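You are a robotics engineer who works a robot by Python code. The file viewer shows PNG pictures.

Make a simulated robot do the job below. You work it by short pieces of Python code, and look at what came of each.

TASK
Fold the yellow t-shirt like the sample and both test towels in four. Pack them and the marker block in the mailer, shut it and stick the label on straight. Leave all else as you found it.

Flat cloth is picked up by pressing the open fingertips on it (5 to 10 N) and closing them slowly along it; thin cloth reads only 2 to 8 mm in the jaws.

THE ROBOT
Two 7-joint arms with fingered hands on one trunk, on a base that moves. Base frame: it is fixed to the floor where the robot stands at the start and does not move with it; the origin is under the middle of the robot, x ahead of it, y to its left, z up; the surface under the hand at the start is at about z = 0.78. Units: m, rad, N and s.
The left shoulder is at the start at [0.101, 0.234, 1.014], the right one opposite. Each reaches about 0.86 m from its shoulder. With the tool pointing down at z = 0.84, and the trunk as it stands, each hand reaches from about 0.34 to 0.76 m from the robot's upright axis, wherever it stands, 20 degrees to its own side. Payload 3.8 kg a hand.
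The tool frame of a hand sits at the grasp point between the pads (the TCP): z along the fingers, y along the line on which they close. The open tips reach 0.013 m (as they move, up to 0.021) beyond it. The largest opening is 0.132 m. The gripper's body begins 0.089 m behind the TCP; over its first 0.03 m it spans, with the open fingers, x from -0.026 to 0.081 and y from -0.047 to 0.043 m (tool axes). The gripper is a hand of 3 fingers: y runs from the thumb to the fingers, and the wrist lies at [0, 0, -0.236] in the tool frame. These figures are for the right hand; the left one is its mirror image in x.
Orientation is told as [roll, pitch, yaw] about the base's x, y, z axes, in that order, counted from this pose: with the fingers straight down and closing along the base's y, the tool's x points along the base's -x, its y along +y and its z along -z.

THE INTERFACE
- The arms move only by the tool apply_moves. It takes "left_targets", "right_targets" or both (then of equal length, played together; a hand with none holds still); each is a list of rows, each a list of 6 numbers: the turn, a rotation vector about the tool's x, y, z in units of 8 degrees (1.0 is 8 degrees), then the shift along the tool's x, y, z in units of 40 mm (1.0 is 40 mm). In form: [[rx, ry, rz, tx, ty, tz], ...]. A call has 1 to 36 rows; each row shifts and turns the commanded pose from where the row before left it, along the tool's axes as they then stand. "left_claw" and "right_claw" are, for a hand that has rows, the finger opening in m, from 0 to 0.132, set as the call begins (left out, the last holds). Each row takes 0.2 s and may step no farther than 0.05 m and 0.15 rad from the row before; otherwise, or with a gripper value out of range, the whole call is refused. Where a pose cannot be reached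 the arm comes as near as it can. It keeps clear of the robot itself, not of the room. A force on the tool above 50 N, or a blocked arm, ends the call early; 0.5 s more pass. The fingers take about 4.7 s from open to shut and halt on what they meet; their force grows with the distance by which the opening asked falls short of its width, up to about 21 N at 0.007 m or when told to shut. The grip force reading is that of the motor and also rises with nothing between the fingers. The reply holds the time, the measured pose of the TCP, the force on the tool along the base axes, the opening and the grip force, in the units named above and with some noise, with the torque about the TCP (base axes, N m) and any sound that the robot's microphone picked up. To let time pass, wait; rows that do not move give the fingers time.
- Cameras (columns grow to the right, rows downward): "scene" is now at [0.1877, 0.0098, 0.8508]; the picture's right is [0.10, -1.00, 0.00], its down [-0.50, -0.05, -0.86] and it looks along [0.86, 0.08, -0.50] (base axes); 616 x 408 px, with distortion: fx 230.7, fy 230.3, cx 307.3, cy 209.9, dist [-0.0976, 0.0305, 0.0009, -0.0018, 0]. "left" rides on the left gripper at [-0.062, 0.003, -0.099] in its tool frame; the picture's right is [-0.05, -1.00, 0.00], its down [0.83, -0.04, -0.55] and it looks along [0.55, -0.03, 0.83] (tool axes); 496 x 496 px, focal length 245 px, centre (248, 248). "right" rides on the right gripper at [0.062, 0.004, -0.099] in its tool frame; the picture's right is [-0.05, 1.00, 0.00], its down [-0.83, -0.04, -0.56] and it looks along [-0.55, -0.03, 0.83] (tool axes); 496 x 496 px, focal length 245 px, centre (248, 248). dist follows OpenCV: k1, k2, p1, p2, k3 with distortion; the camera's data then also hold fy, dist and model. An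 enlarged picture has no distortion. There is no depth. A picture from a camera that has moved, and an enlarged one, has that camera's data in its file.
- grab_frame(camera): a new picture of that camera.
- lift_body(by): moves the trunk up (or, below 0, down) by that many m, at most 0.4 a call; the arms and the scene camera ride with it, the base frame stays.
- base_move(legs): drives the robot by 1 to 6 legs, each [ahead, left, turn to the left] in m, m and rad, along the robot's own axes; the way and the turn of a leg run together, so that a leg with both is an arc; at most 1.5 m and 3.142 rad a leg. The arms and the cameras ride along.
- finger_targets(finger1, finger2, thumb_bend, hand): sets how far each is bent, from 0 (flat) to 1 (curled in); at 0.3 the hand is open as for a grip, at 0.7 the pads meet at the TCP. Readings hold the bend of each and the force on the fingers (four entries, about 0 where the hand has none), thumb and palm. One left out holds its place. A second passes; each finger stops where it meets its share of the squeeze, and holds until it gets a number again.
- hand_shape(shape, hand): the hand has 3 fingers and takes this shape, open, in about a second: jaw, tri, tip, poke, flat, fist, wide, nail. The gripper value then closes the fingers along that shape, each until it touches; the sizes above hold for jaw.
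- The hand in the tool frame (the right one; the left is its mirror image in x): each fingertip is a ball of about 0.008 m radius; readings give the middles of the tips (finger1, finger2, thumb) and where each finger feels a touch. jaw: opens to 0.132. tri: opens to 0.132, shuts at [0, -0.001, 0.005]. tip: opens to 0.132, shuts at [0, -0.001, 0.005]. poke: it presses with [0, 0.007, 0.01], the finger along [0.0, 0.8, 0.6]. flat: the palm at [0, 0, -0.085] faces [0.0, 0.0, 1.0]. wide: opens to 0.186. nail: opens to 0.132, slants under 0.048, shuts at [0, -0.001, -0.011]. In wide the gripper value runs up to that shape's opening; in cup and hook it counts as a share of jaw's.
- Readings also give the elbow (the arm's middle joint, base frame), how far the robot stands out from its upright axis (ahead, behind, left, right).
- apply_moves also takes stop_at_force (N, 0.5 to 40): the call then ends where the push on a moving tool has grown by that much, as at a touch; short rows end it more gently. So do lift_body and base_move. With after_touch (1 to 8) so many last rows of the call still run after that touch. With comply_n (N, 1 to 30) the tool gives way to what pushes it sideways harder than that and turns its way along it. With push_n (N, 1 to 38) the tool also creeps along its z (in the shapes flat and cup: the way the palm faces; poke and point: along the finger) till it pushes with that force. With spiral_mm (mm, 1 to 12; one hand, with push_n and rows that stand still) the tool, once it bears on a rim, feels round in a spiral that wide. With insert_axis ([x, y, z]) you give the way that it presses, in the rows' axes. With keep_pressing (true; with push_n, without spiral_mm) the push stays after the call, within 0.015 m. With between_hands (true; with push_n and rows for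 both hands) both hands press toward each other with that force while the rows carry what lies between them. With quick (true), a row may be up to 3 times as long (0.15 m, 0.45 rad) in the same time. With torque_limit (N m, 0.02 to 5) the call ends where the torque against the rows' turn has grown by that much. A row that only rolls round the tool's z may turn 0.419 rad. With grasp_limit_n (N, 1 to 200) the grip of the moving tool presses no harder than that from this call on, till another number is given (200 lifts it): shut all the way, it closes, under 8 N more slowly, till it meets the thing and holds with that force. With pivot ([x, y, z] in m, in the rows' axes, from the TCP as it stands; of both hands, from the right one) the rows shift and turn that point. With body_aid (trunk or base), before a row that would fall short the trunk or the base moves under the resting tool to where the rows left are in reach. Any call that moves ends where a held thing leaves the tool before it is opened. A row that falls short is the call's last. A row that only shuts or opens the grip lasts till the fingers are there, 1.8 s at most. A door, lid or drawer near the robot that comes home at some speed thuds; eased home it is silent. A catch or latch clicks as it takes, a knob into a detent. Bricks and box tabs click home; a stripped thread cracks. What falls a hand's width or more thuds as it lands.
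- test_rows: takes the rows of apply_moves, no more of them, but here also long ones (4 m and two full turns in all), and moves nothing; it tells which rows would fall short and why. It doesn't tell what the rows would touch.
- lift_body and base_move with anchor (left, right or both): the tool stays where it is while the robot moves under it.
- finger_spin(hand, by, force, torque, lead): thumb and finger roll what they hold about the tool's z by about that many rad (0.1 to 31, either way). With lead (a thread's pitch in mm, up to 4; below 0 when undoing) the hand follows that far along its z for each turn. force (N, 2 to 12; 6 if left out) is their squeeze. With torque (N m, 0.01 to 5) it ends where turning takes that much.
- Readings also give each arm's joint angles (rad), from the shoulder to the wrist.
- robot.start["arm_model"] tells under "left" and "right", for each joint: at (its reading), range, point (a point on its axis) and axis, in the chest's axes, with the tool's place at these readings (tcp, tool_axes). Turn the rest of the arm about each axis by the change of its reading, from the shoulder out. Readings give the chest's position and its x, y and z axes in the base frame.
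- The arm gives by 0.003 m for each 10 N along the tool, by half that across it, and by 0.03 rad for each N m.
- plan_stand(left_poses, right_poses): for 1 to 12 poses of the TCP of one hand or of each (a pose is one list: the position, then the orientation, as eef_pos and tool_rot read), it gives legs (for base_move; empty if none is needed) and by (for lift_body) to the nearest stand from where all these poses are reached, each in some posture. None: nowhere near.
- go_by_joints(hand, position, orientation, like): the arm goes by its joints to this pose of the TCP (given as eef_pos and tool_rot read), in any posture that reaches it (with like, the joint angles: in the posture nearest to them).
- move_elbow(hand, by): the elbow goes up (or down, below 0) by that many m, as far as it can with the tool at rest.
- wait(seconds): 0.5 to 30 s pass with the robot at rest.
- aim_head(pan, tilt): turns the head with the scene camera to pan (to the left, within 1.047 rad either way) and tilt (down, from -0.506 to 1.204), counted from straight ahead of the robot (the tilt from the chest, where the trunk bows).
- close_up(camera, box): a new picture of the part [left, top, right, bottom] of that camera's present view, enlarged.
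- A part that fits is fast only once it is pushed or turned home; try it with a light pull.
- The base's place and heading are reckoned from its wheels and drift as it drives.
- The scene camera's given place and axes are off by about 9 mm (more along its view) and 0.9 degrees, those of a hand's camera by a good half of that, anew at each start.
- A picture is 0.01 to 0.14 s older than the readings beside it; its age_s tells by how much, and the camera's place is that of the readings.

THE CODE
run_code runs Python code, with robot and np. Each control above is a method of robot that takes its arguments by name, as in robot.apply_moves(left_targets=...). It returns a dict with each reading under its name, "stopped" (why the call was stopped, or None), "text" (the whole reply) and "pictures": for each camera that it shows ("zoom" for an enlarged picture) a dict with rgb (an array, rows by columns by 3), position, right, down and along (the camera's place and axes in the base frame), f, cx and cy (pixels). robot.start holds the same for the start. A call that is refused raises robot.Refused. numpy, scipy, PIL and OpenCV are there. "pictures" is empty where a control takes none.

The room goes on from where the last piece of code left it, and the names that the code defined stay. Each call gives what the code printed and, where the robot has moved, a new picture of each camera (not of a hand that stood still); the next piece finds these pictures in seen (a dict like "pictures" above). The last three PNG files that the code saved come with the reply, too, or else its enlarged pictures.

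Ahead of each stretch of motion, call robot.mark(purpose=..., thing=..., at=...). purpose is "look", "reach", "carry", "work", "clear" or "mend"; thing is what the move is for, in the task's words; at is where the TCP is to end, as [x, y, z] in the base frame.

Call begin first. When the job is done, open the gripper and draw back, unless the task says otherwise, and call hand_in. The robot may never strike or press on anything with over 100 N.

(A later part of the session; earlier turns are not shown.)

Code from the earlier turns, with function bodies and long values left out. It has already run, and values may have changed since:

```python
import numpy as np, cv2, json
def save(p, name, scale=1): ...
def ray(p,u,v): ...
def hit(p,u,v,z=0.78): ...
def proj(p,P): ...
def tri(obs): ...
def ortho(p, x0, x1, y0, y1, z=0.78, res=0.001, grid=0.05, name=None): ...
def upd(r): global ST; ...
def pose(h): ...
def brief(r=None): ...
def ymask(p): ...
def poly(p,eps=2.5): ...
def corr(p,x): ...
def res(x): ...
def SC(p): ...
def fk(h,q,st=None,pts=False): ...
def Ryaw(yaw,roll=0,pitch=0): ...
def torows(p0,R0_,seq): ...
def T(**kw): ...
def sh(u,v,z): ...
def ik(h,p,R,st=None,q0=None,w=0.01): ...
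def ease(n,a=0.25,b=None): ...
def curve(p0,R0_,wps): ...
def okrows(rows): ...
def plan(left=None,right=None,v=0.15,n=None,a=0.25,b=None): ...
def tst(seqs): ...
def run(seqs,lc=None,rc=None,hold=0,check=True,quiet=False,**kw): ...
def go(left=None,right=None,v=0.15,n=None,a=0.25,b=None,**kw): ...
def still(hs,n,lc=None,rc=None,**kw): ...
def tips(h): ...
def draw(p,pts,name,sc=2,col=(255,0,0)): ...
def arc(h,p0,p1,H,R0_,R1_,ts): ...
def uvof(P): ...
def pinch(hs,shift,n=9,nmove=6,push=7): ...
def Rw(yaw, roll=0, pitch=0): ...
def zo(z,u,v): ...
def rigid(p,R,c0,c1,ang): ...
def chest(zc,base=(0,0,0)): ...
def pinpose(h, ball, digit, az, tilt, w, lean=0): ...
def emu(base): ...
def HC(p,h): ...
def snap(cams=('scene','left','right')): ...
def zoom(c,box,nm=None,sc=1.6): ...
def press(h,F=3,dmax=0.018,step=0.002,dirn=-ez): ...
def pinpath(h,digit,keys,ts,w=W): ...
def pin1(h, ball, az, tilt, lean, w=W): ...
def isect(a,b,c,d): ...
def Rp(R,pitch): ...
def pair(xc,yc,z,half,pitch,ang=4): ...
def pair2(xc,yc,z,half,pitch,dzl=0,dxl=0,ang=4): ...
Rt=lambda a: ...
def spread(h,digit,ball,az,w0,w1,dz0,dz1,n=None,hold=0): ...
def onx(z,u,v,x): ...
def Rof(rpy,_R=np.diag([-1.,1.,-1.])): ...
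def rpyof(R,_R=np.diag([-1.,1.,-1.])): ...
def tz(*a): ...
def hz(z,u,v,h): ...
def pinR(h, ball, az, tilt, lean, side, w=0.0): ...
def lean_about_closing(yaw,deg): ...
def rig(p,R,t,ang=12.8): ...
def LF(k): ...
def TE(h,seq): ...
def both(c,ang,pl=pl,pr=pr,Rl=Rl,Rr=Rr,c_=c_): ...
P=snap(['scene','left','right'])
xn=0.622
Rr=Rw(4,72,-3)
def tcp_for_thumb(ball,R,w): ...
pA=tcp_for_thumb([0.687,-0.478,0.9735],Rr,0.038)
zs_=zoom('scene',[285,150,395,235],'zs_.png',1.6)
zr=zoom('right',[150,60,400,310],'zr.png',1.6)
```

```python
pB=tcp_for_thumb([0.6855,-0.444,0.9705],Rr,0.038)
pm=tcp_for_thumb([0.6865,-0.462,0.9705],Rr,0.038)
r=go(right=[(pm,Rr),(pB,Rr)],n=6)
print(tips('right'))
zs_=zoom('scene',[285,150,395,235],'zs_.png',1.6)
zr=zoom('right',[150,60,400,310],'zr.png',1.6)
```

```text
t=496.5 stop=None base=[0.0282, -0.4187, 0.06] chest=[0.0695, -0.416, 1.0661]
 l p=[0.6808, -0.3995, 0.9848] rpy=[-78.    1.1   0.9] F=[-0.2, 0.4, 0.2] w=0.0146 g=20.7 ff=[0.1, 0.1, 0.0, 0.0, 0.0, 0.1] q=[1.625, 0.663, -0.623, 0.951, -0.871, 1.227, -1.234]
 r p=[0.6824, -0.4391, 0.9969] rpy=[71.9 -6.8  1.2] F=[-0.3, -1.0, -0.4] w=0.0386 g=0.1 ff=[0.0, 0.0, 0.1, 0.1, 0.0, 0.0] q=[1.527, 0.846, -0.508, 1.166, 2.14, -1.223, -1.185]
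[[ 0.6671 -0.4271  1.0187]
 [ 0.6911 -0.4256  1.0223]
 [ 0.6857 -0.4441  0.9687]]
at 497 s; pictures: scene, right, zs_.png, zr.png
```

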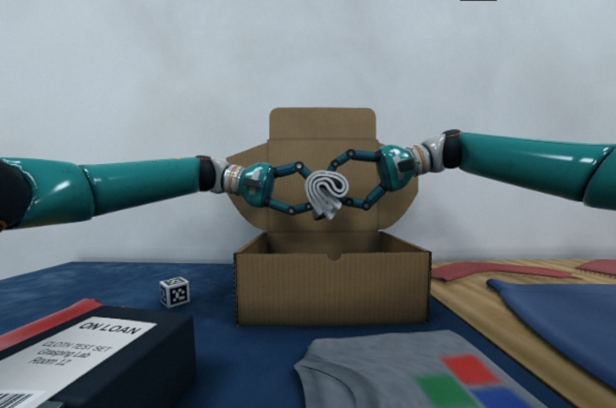

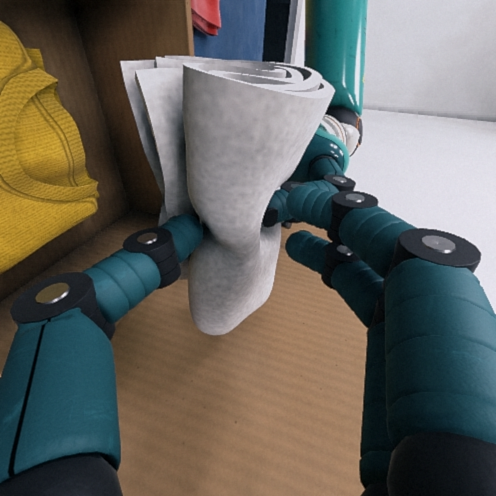

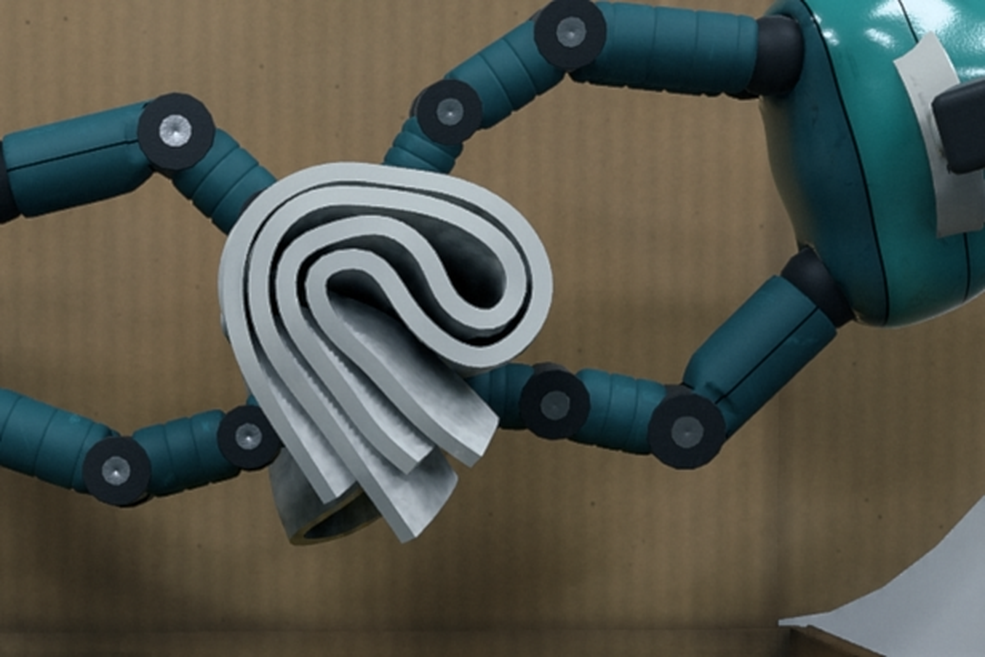

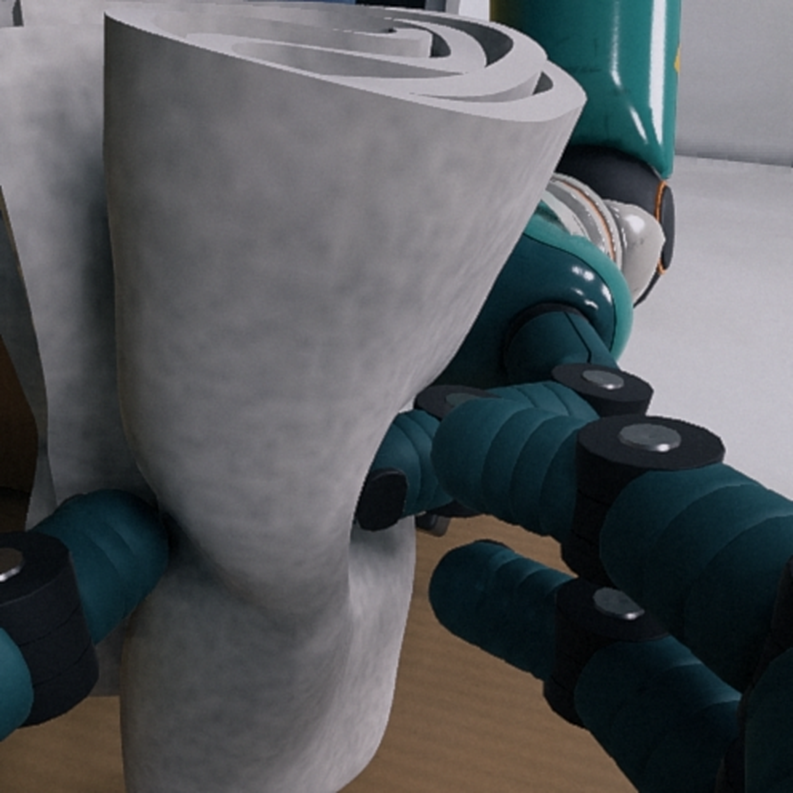

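```python
p,R=pose('right')
pC=p-0.008*R[:,1]
r=go(right=[(pC,Rr)],n=5,hold=4,rc=0.0)
print(tips('right'))
zs_=zoom('scene',[285,150,395,235],'zs_.png',1.6)
zr=zoom('right',[150,60,400,310],'zr.png',1.6)
```

```text
t=498.8 stop=None base=[0.0282, -0.4187, 0.06] chest=[0.0695, -0.416, 1.0661]
 l p=[0.6806, -0.3999, 0.9835] rpy=[-77.9   1.1   1. ] F=[0.4, -0.8, -3.2] w=0.0146 g=21.1 ff=[0.0, 0.0, 0.0, 0.0, 0.0, 0.0] q=[1.625, 0.663, -0.625, 0.951, -0.873, 1.225, -1.234]
 r p=[0.683, -0.4421, 0.9913] rpy=[72.1 -6.8  1.2] F=[-0.9, 0.1, 2.9] w=0.0069 g=20.9 ff=[0.0, 0.1, 0.0, 0.1, 0.0, 0.1] q=[1.515, 0.845, -0.503, 1.161, 2.142, -1.227, -1.201]
[[ 0.6698 -0.4336  0.9984]
 [ 0.6946 -0.4332  0.9957]
 [ 0.6864 -0.4429  0.9728]]
at 499 s; pictures: scene, right, zs_.png, zr.png
```

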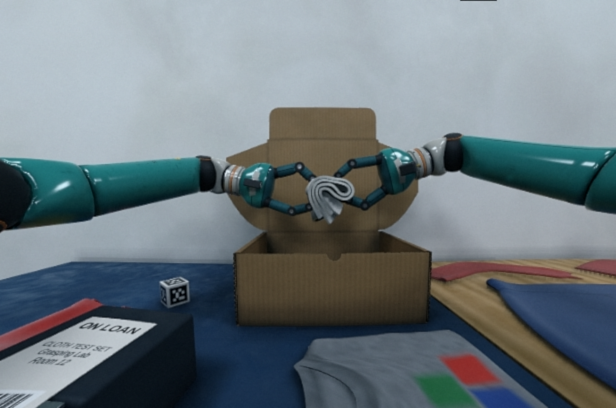

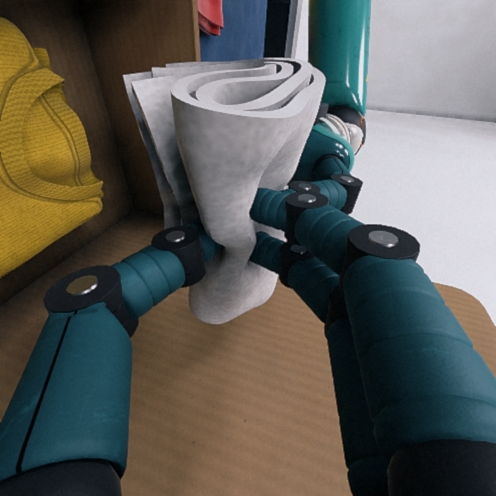

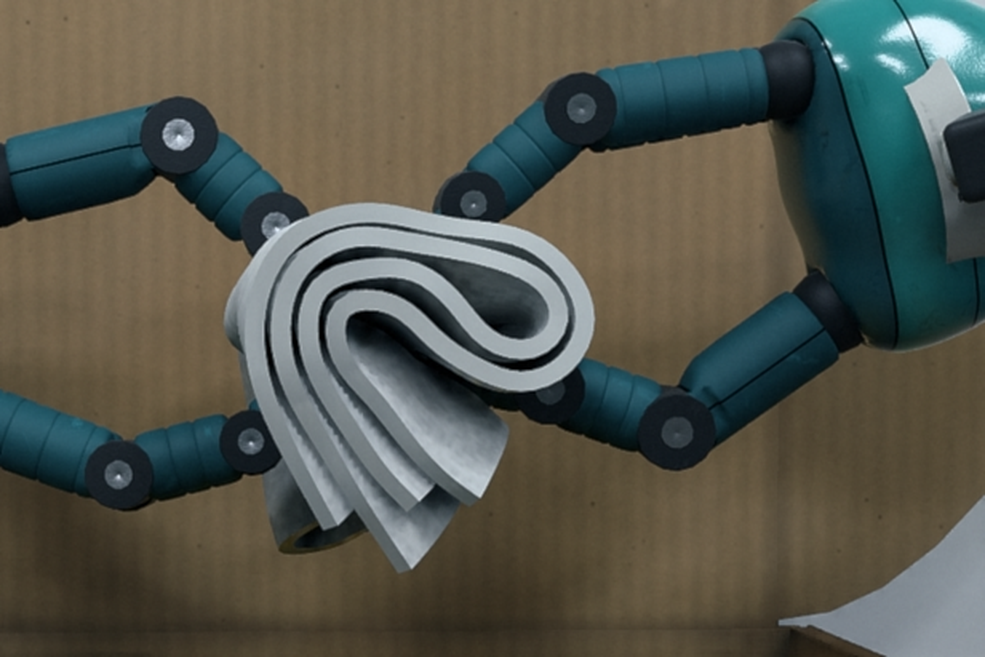

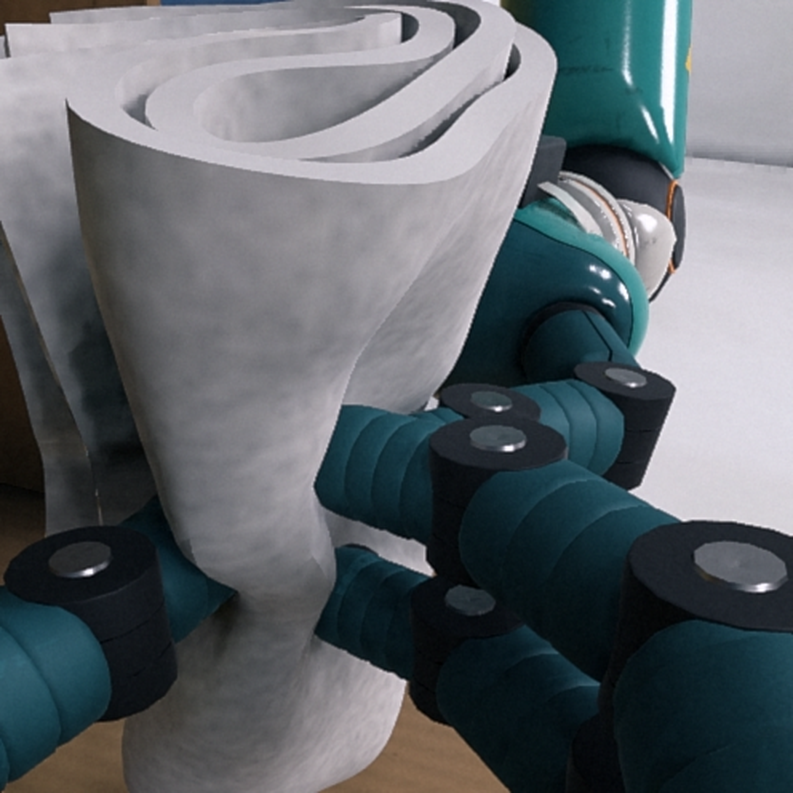

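```python
p,R=pose('left')
pe=p+np.array([-0.01,0.13,0.015])
robot.mark(purpose='clear',thing='grey test towel',at=pe.tolist())
sq=plan(left=[(p+np.array([0,0.05,0.004]),R),(pe,Rw(4,-68,-3))],n=8)
sq['left']=[pose('left')]*4+list(sq['left'])
r=run(sq,lc=0.056)
zs_=zoom('scene',[270,150,420,270],'zs_.png',1.6)
```

```text
t=502.7 stop=None base=[0.0282, -0.4187, 0.06] chest=[0.0695, -0.416, 1.0661]
 l p=[0.6716, -0.2703, 0.9995] rpy=[-68.3   0.6   1.4] F=[-0.3, -0.5, 0.1] w=0.0566 g=0.1 ff=[0.1, 0.1, 0.0, 0.1, 0.0, 0.1] q=[1.648, 0.892, -0.618, 0.93, -0.883, 1.461, -1.223]
 r p=[0.683, -0.4418, 0.9899] rpy=[71.9 -6.8  1.2] F=[-0.1, 0.2, 0.1] w=0.0064 g=21.2 ff=[0.1, 0.0, 0.0, 0.0, 0.1, 0.1] q=[1.513, 0.845, -0.504, 1.161, 2.138, -1.227, -1.201]
at 503 s; pictures: scene, left, zs_.png
```

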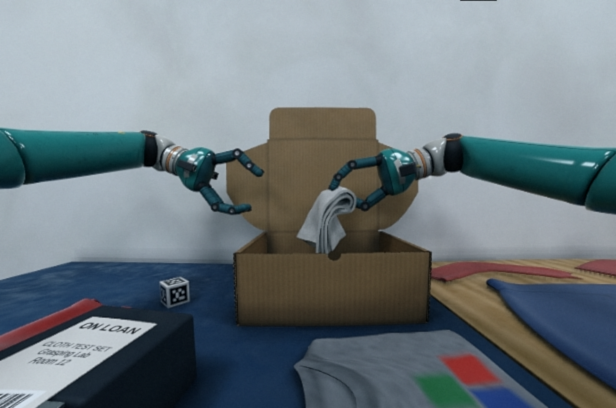

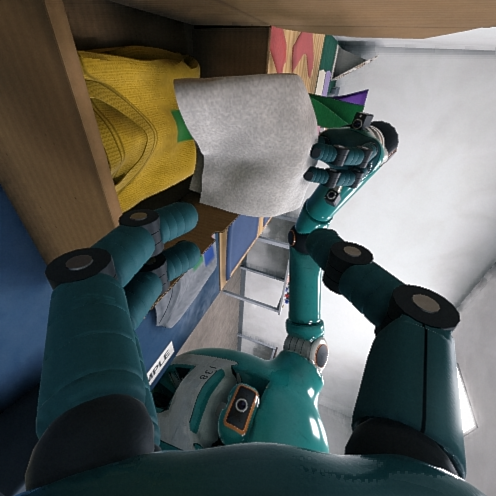

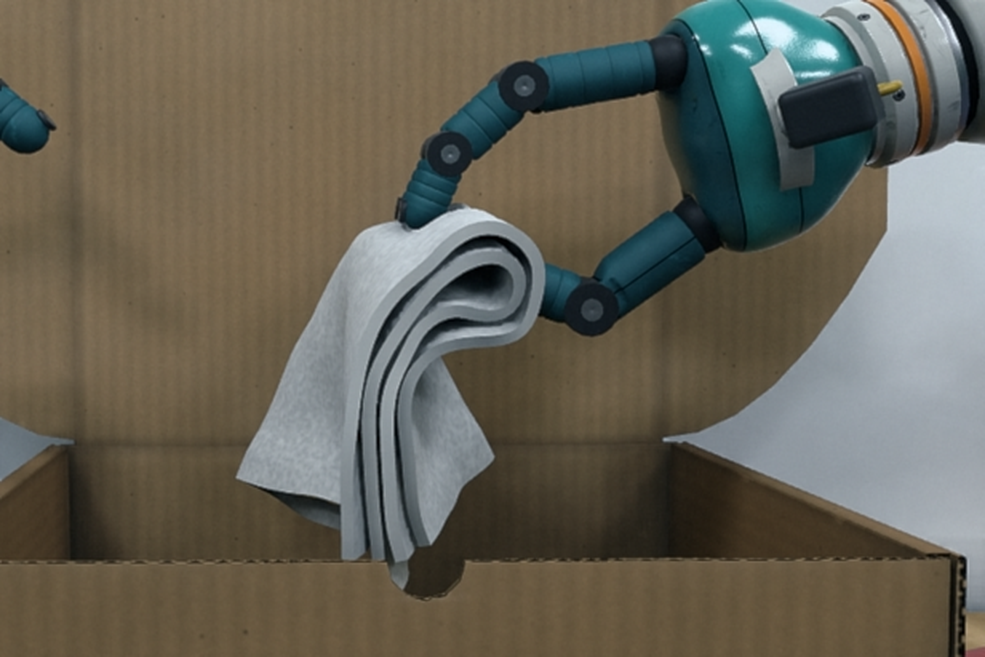

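```python
zl=zoom('left',[120,40,350,270],'zl.png',1.6)
zr=zoom('right',[0,0,400,400],'zr.png',1.6)
```

```text
at 506 s; pictures: zl.png, zr.png
```

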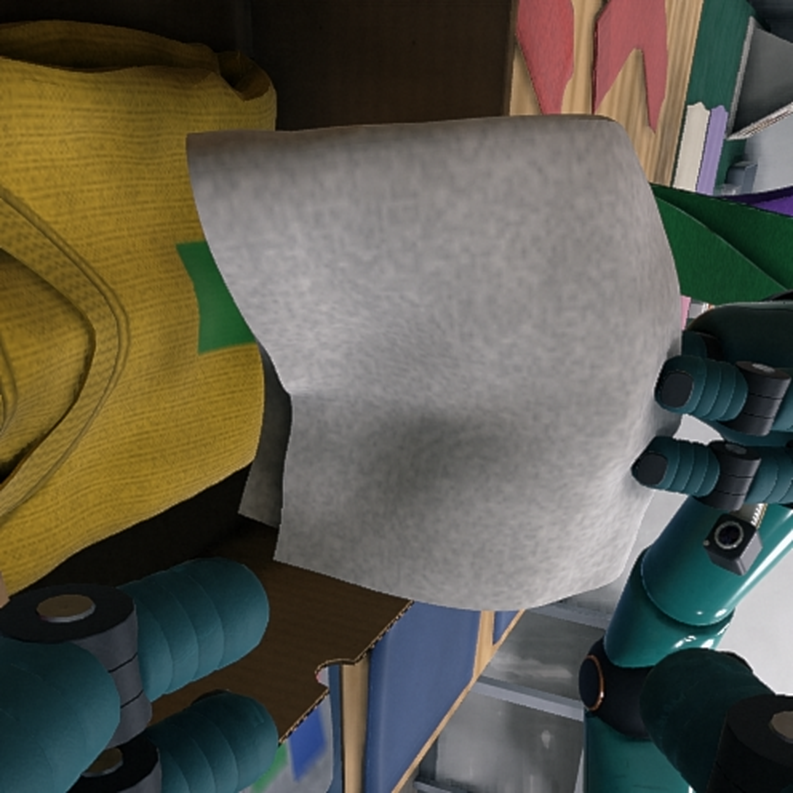

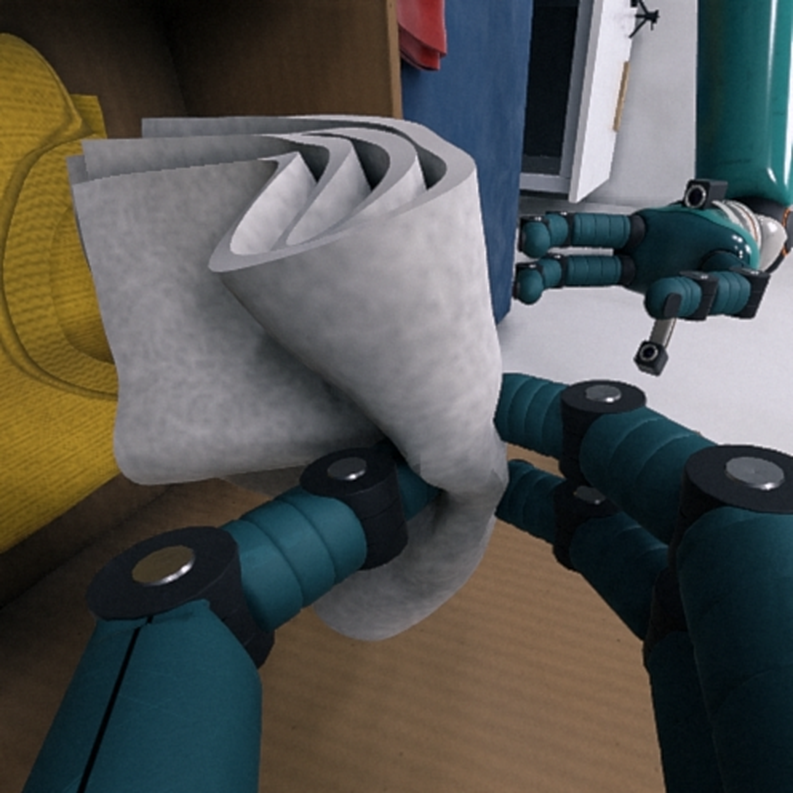

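```python
print('L1 far',tz((zs_,238,478),(zl,189,137)))
print('L1 near',tz((zs_,345,558),(zl,276,557),(zr,142,122)))
print('L2 near',tz((zs_,400,590),(zl,240,514)))
print('L4 near',tz((zs_,428,545),(zr,74,188)))
print('L4 far',tz((zs_,494,458),(zr,116,455)))
print('roll near',tz((zs_,530,335),(zr,212,262)))
```

```text
L1 far (array([ 0.7362, -0.364 ,  0.8915]), [5.168917730590862, 10.026456119420788])
L1 near (array([ 0.6205, -0.4114,  0.8822]), [4.456136837478085, 3.921084215714577, 4.647313746518673])
L2 near (array([ 0.6288, -0.425 ,  0.8662]), [6.834269745361087, 6.370693961764508])
L4 near (array([ 0.6353, -0.4371,  0.8824]), [1.1852680825457707, 2.0869131323248933])
L4 far (array([ 0.6891, -0.4649,  0.9036]), [2.0263693513914696, 3.7091384561841982])
roll near (array([ 0.6388, -0.471 ,  0.9526]), [0.8253926787189924, 1.9128832470939785])
at 506 s; pictures: none, as the robot has not moved
```

```python
pl_=np.array([0.505,-0.005,0.915]); Rl_=Rw(-5,-25,0)
pr_=np.array([0.683,-0.345,0.965]); Rr_=Rw(4,42,-3)
print(T(left=[(np.array([0.60,-0.13,0.985]),Rw(0,-48,-2)),(pl_,Rl_)],right=[(pr_,Rr_),(np.array([0.69,-0.45,0.842]),Rw(4,35,-3))]))
sq=plan(left=[(np.array([0.60,-0.13,0.985]),Rw(0,-48,-2)),(pl_,Rl_)],right=[(pr_,Rr_)],n=13)
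print(tst(sq))
for a,b in zip(sq['left'],sq['right']): print(a[0].round(3),b[0].round(3))
```

```text
every row is in reach
left fingertips at the last pose, as now bent (base frame): [[0.52, 0.025, 0.896], [0.496, 0.027, 0.895], [0.502, -0.039, 0.927]]
right fingertips at the last pose, as now bent (base frame): [[0.678, -0.443, 0.841], [0.702, -0.442, 0.842], [0.692, -0.462, 0.831]]
['every row is in reach']
[ 0.669 -0.263  0.999] [ 0.683 -0.44   0.989]
[ 0.66  -0.244  0.999] [ 0.683 -0.434  0.988]
[ 0.648 -0.217  0.997] [ 0.683 -0.425  0.986]
[ 0.634 -0.19   0.994] [ 0.683 -0.416  0.983]
[ 0.619 -0.163  0.991] [ 0.683 -0.407  0.981]
[ 0.604 -0.137  0.986] [ 0.683 -0.398  0.979]
[ 0.589 -0.112  0.981] [ 0.683 -0.389  0.976]
[ 0.572 -0.088  0.972] [ 0.683 -0.38   0.974]
[ 0.556 -0.065  0.96 ] [ 0.683 -0.371  0.972]
[ 0.538 -0.043  0.945] [ 0.683 -0.362  0.969]
[ 0.522 -0.023  0.93 ] [ 0.683 -0.353  0.967]
[ 0.509 -0.01   0.919] [ 0.683 -0.347  0.966]
[ 0.505 -0.005  0.915] [ 0.683 -0.345  0.965]
at 506 s; pictures: scene
```

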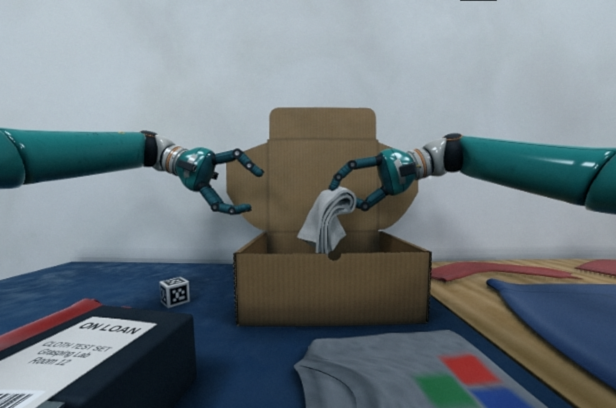

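```python
robot.mark(purpose='carry',thing='grey test towel',at=[0.69,-0.45,0.842])
r=run(sq)
zs_=zoom('scene',[235,130,405,265],'zs_.png',1.6)
zr=zoom('right',[0,0,400,400],'zr.png',1.6)
```

```text
t=508.9 stop=None base=[0.0282, -0.4187, 0.06] chest=[0.0693, -0.4161, 1.0668]
 l p=[0.505, -0.0045, 0.9152] rpy=[-24.9  -1.8  -4.6] F=[-0.5, -0.5, 0.4] w=0.0566 g=0.0 ff=[0.0, 0.0, 0.1, 0.1, 0.0, 0.0] q=[1.312, 1.609, -0.667, 1.494, -1.07, 1.6, -1.422]
 r p=[0.6838, -0.3454, 0.9646] rpy=[41.5 -5.6  2.8] F=[-0.5, 0.2, -0.1] w=0.0064 g=21.2 ff=[0.0, 0.0, 0.0, 0.0, 0.0, 0.0] q=[1.892, 0.674, -0.878, 1.042, 1.791, -1.304, -0.862]
at 510 s; pictures: scene, right, left, zs_.png, zr.png
```

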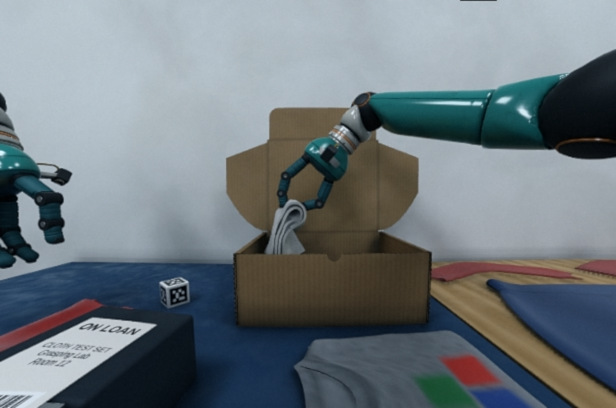

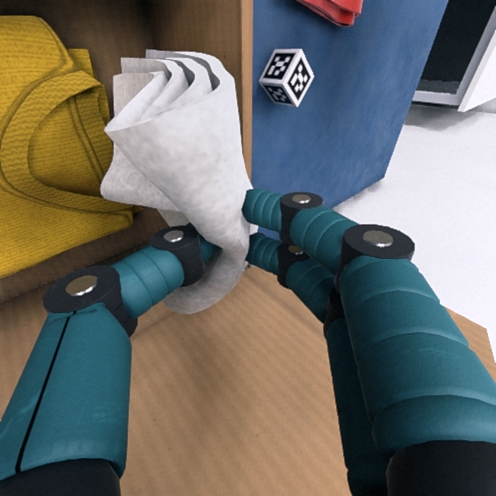

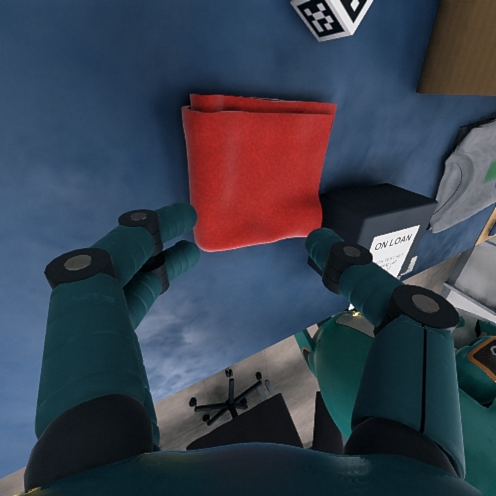

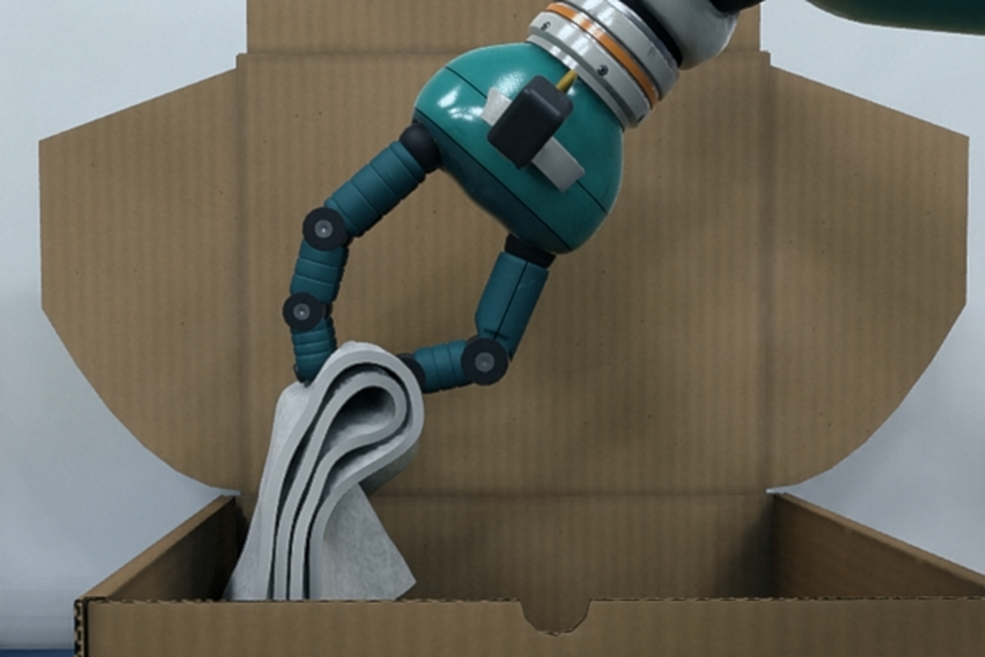

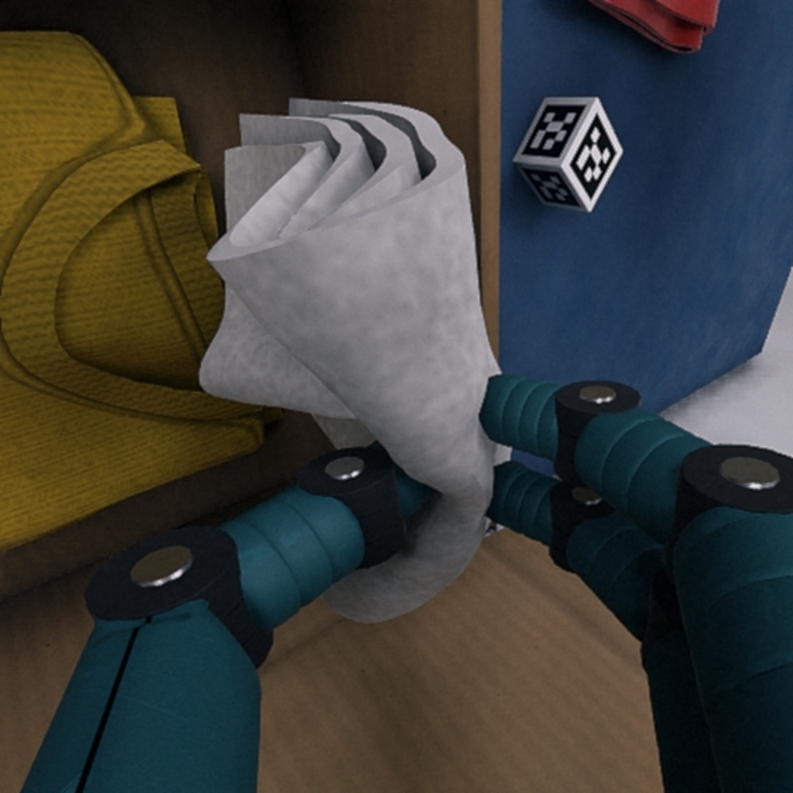

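```python
print('pleat',tz((zs_,415,582),(zr,200,378)))
print('L4 near at z .857',hz(zr,226,150,0.857),'L2',hz(zr,240,115,0.842),'L1',hz(zr,290,100,0.857))
for u,v in [(60,35),(175,98),(262,440),(0,548),(215,215)]: print('shirt',hz(zr,u,v,0.80).round(3))
zc1=zoom('right',[245,35,335,125],'zc1.png',1.6)
Pred=snap(['left'])['left']
ortho(Pred,0.36,0.68,-0.22,0.08,0.797,res=0.0004,grid=0.02,name='o_red.png')
```

```text
pleat (array([ 0.685 , -0.3807,  0.8725]), [2.5376915695354367, 3.8942637024782303])
L4 near at z .857 [ 0.6269 -0.3548  0.857 ] L2 [ 0.6183 -0.3435  0.842 ] L1 [ 0.6139 -0.3332  0.857 ]
shirt [ 0.602 -0.377  0.8  ]
shirt [ 0.614 -0.35   0.8  ]
shirt [ 0.752 -0.35   0.8  ]
shirt [ 0.765 -0.459  0.8  ]
shirt [ 0.65  -0.346  0.8  ]
at 510 s; pictures: zc1.png, o_red.png
```

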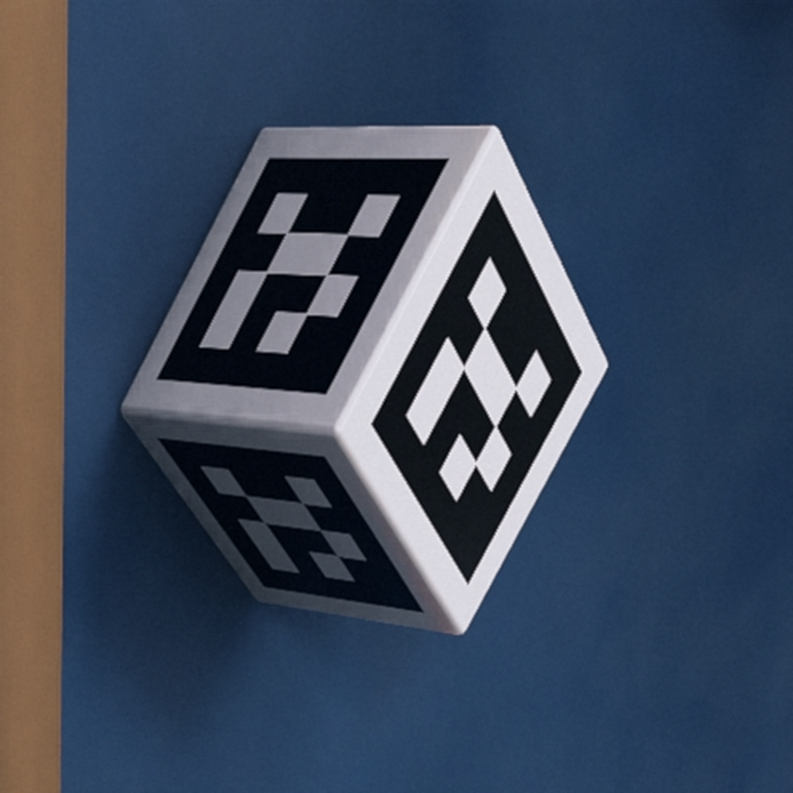

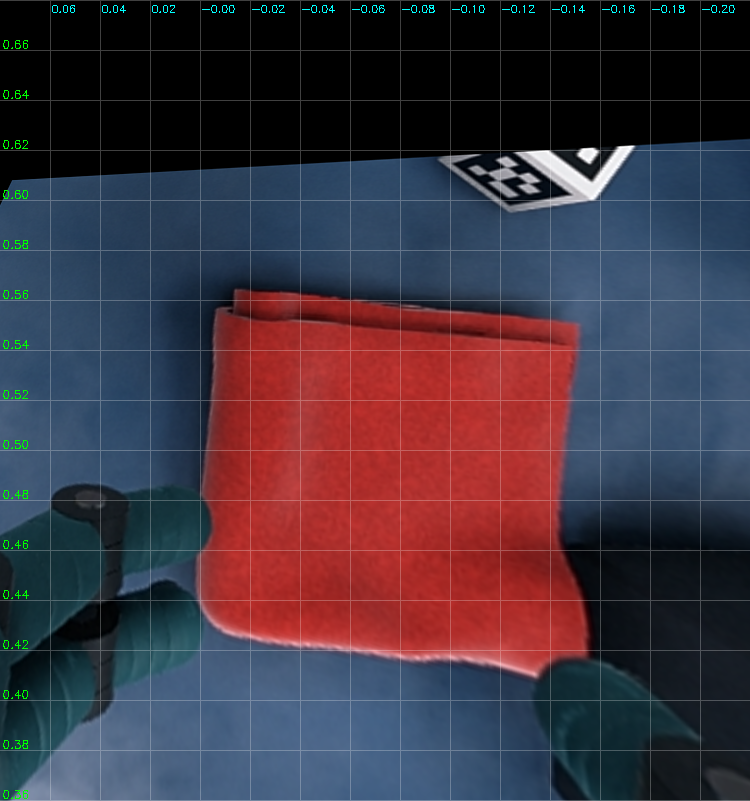

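```python
Pr=snap(['right'])['right']
ortho(Pr,0.54,0.84,-0.60,-0.24,0.795,res=0.0004,grid=0.02,name='o_box.png')
for u,v in [(305,95),(490,100),(490,300)]: print(hz(zr,u,v,0.785).round(3),hz(zr,u,v,0.894).round(3))
```

```text
[ 0.609 -0.295  0.785] [ 0.614 -0.346  0.894]
[ 0.603 -0.19   0.785] [ 0.611 -0.286  0.894]
[ 0.708 -0.183  0.785] [ 0.67  -0.282  0.894]
at 510 s; pictures: o_box.png
```

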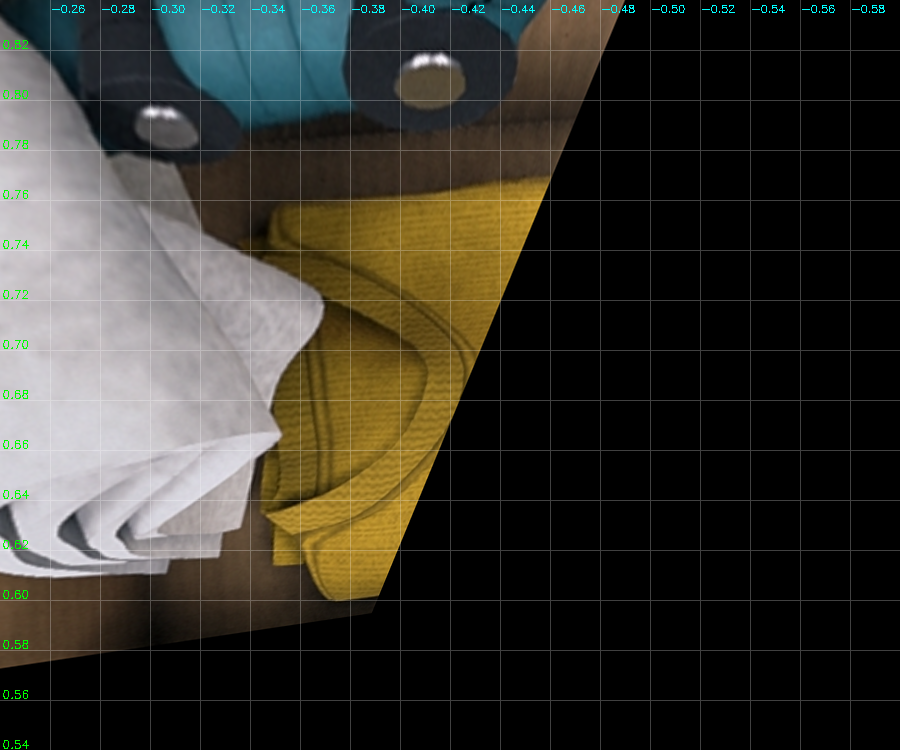

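```python
ortho(P['left'],0.54,0.84,-0.62,-0.26,0.805,res=0.0004,grid=0.02,name='o_box.png')
ortho(P['right'],0.54,0.84,-0.62,-0.26,0.805,res=0.0004,grid=0.02,name='o_box2.png')
# common point: lower-left corner of the green patch etc.
print(tri([(P['left'],100/2,258/2),(P['right'],75/2,407/2)]))
print(tri([(P['left'],145/2,354/2),(P['right'],132/2,372/2)]))
print(tri([(P['left'],100/2,258/2),(P['right'],132/2,372/2)]))
print(tri([(P['left'],145/2,354/2),(P['right'],100/2,284/2)]))
```

```text
(array([ 0.7094, -0.4909,  0.7948]), [8.472889498862976, 8.37160596788135])
(array([ 0.6855, -0.4769,  0.821 ]), [18.88880748701567, 19.493998283177337])
(array([ 0.7054, -0.4743,  0.8086]), [1.1866743034535314, 1.0556204353749326])
(array([ 0.6685, -0.4772,  0.8126]), [0.3294168471600558, 0.3860314603233266])
at 510 s; pictures: o_box.png, o_box2.png
```

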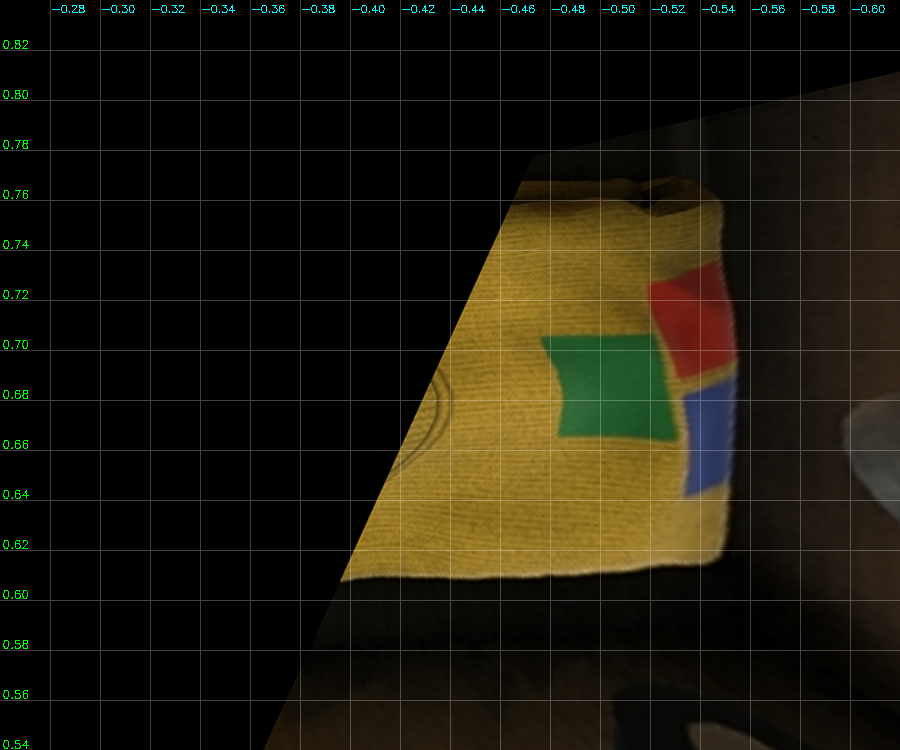

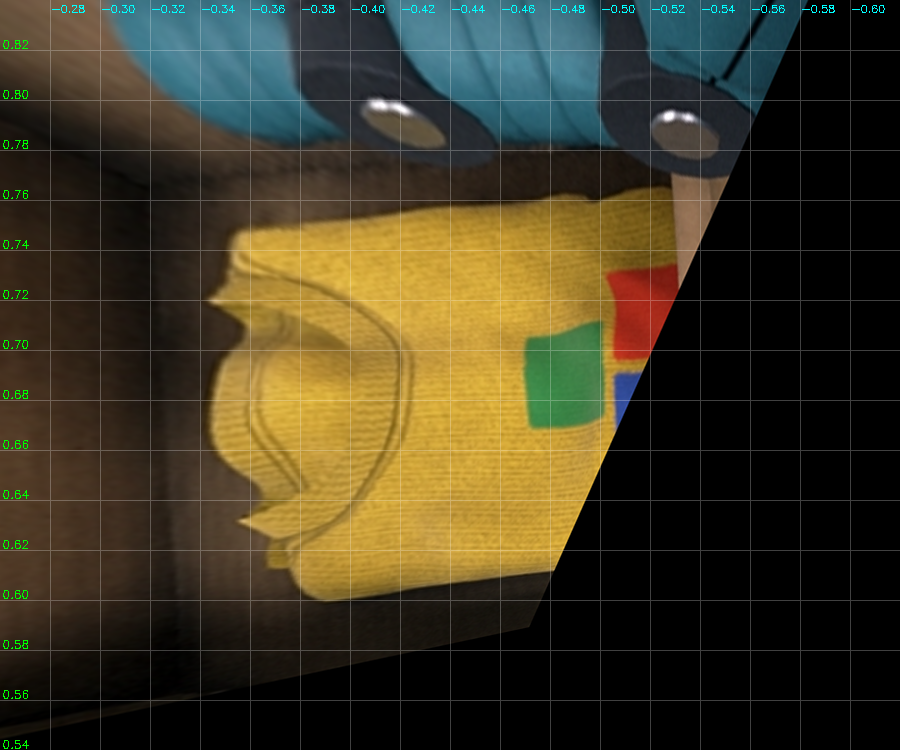

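```python
robot.mark(purpose='carry',thing='grey test towel',at=[0.688,-0.475,0.845])
r=go(right=[(np.array([0.6845,-0.356,0.942]),Rw(4,42,-3)),(np.array([0.6855,-0.385,0.924]),Rw(4,41,-3)),(np.array([0.687,-0.425,0.897]),Rw(4,37,-3))],n=8)
Pr=snap(['right'])['right']; save(Pr,'cur_right.png',2)
```

```text
t=511.6 stop=None base=[0.0282, -0.4187, 0.06] chest=[0.0693, -0.4161, 1.0673]
 l p=[0.5052, -0.0046, 0.9153] rpy=[-25.   -1.8  -4.6] F=[-0.3, -0.4, 0.6] w=0.0566 g=0.1 ff=[0.0, 0.0, 0.1, 0.0, 0.1, 0.0] q=[1.312, 1.607, -0.667, 1.492, -1.07, 1.602, -1.422]
 r p=[0.687, -0.4245, 0.8967] rpy=[37.  -5.4  3.2] F=[-0.4, -0.1, 0.0] w=0.0064 g=21.2 ff=[0.1, 0.0, 0.0, 0.0, 0.0, 0.0] q=[1.752, 0.808, -0.899, 1.141, 1.784, -1.3, -0.955]
at 512 s; pictures: scene, right, cur_right.png
```

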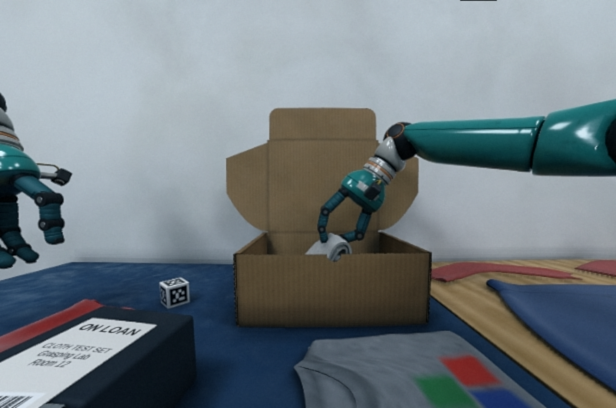

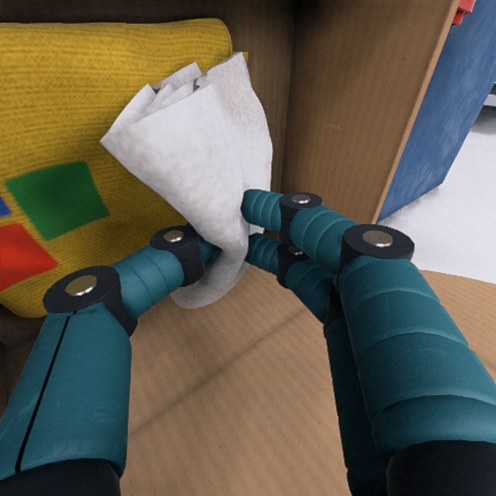

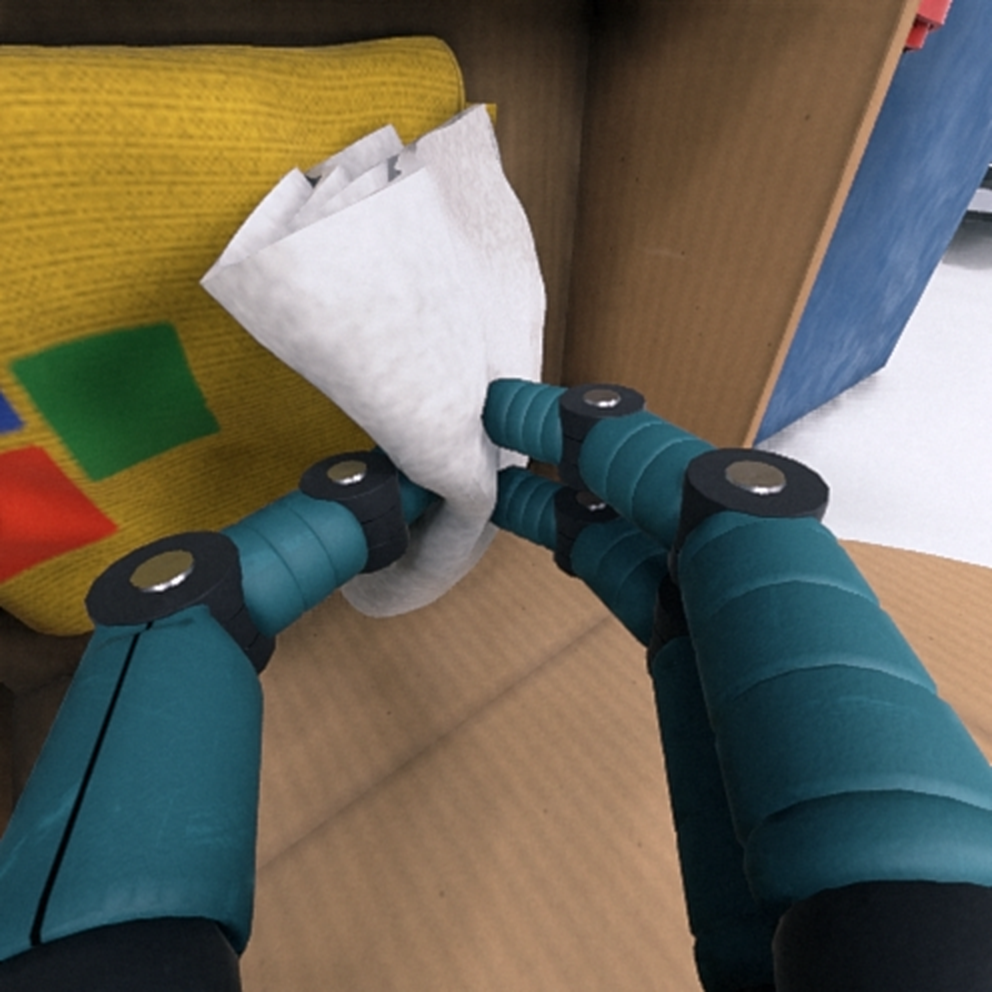

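```python
r=go(right=[(np.array([0.6885,-0.457,0.874]),Rw(4,33,-3)),(np.array([0.689,-0.469,0.858]),Rw(4,30,-3)),(np.array([0.689,-0.470,0.843]),Rw(4,28,-3))],n=7)
print(tips('right'))
Pr=snap(['right'])['right']; save(Pr,'cur_right.png',2)
```

```text
t=513.8 stop=None base=[0.0282, -0.4187, 0.06] chest=[0.0692, -0.4162, 1.0673]
 l p=[0.5052, -0.0047, 0.9155] rpy=[-25.   -1.8  -4.6] F=[-0.3, -0.5, 0.7] w=0.0566 g=0.0 ff=[0.0, 0.1, 0.0, 0.1, 0.0, 0.0] q=[1.314, 1.607, -0.667, 1.492, -1.07, 1.602, -1.422]
 r p=[0.6888, -0.4699, 0.8434] rpy=[27.9 -4.9  3.7] F=[0.0, 0.0, 0.0] w=0.0064 g=21.3 ff=[0.1, 0.1, 0.0, 0.1, 0.0, 0.0] q=[1.71, 0.836, -0.955, 1.148, 1.691, -1.332, -0.974]
[[ 0.6765 -0.4642  0.8413]
 [ 0.7007 -0.4636  0.8421]
 [ 0.6908 -0.4834  0.8319]]
at 514 s; pictures: scene, right, cur_right.png
```

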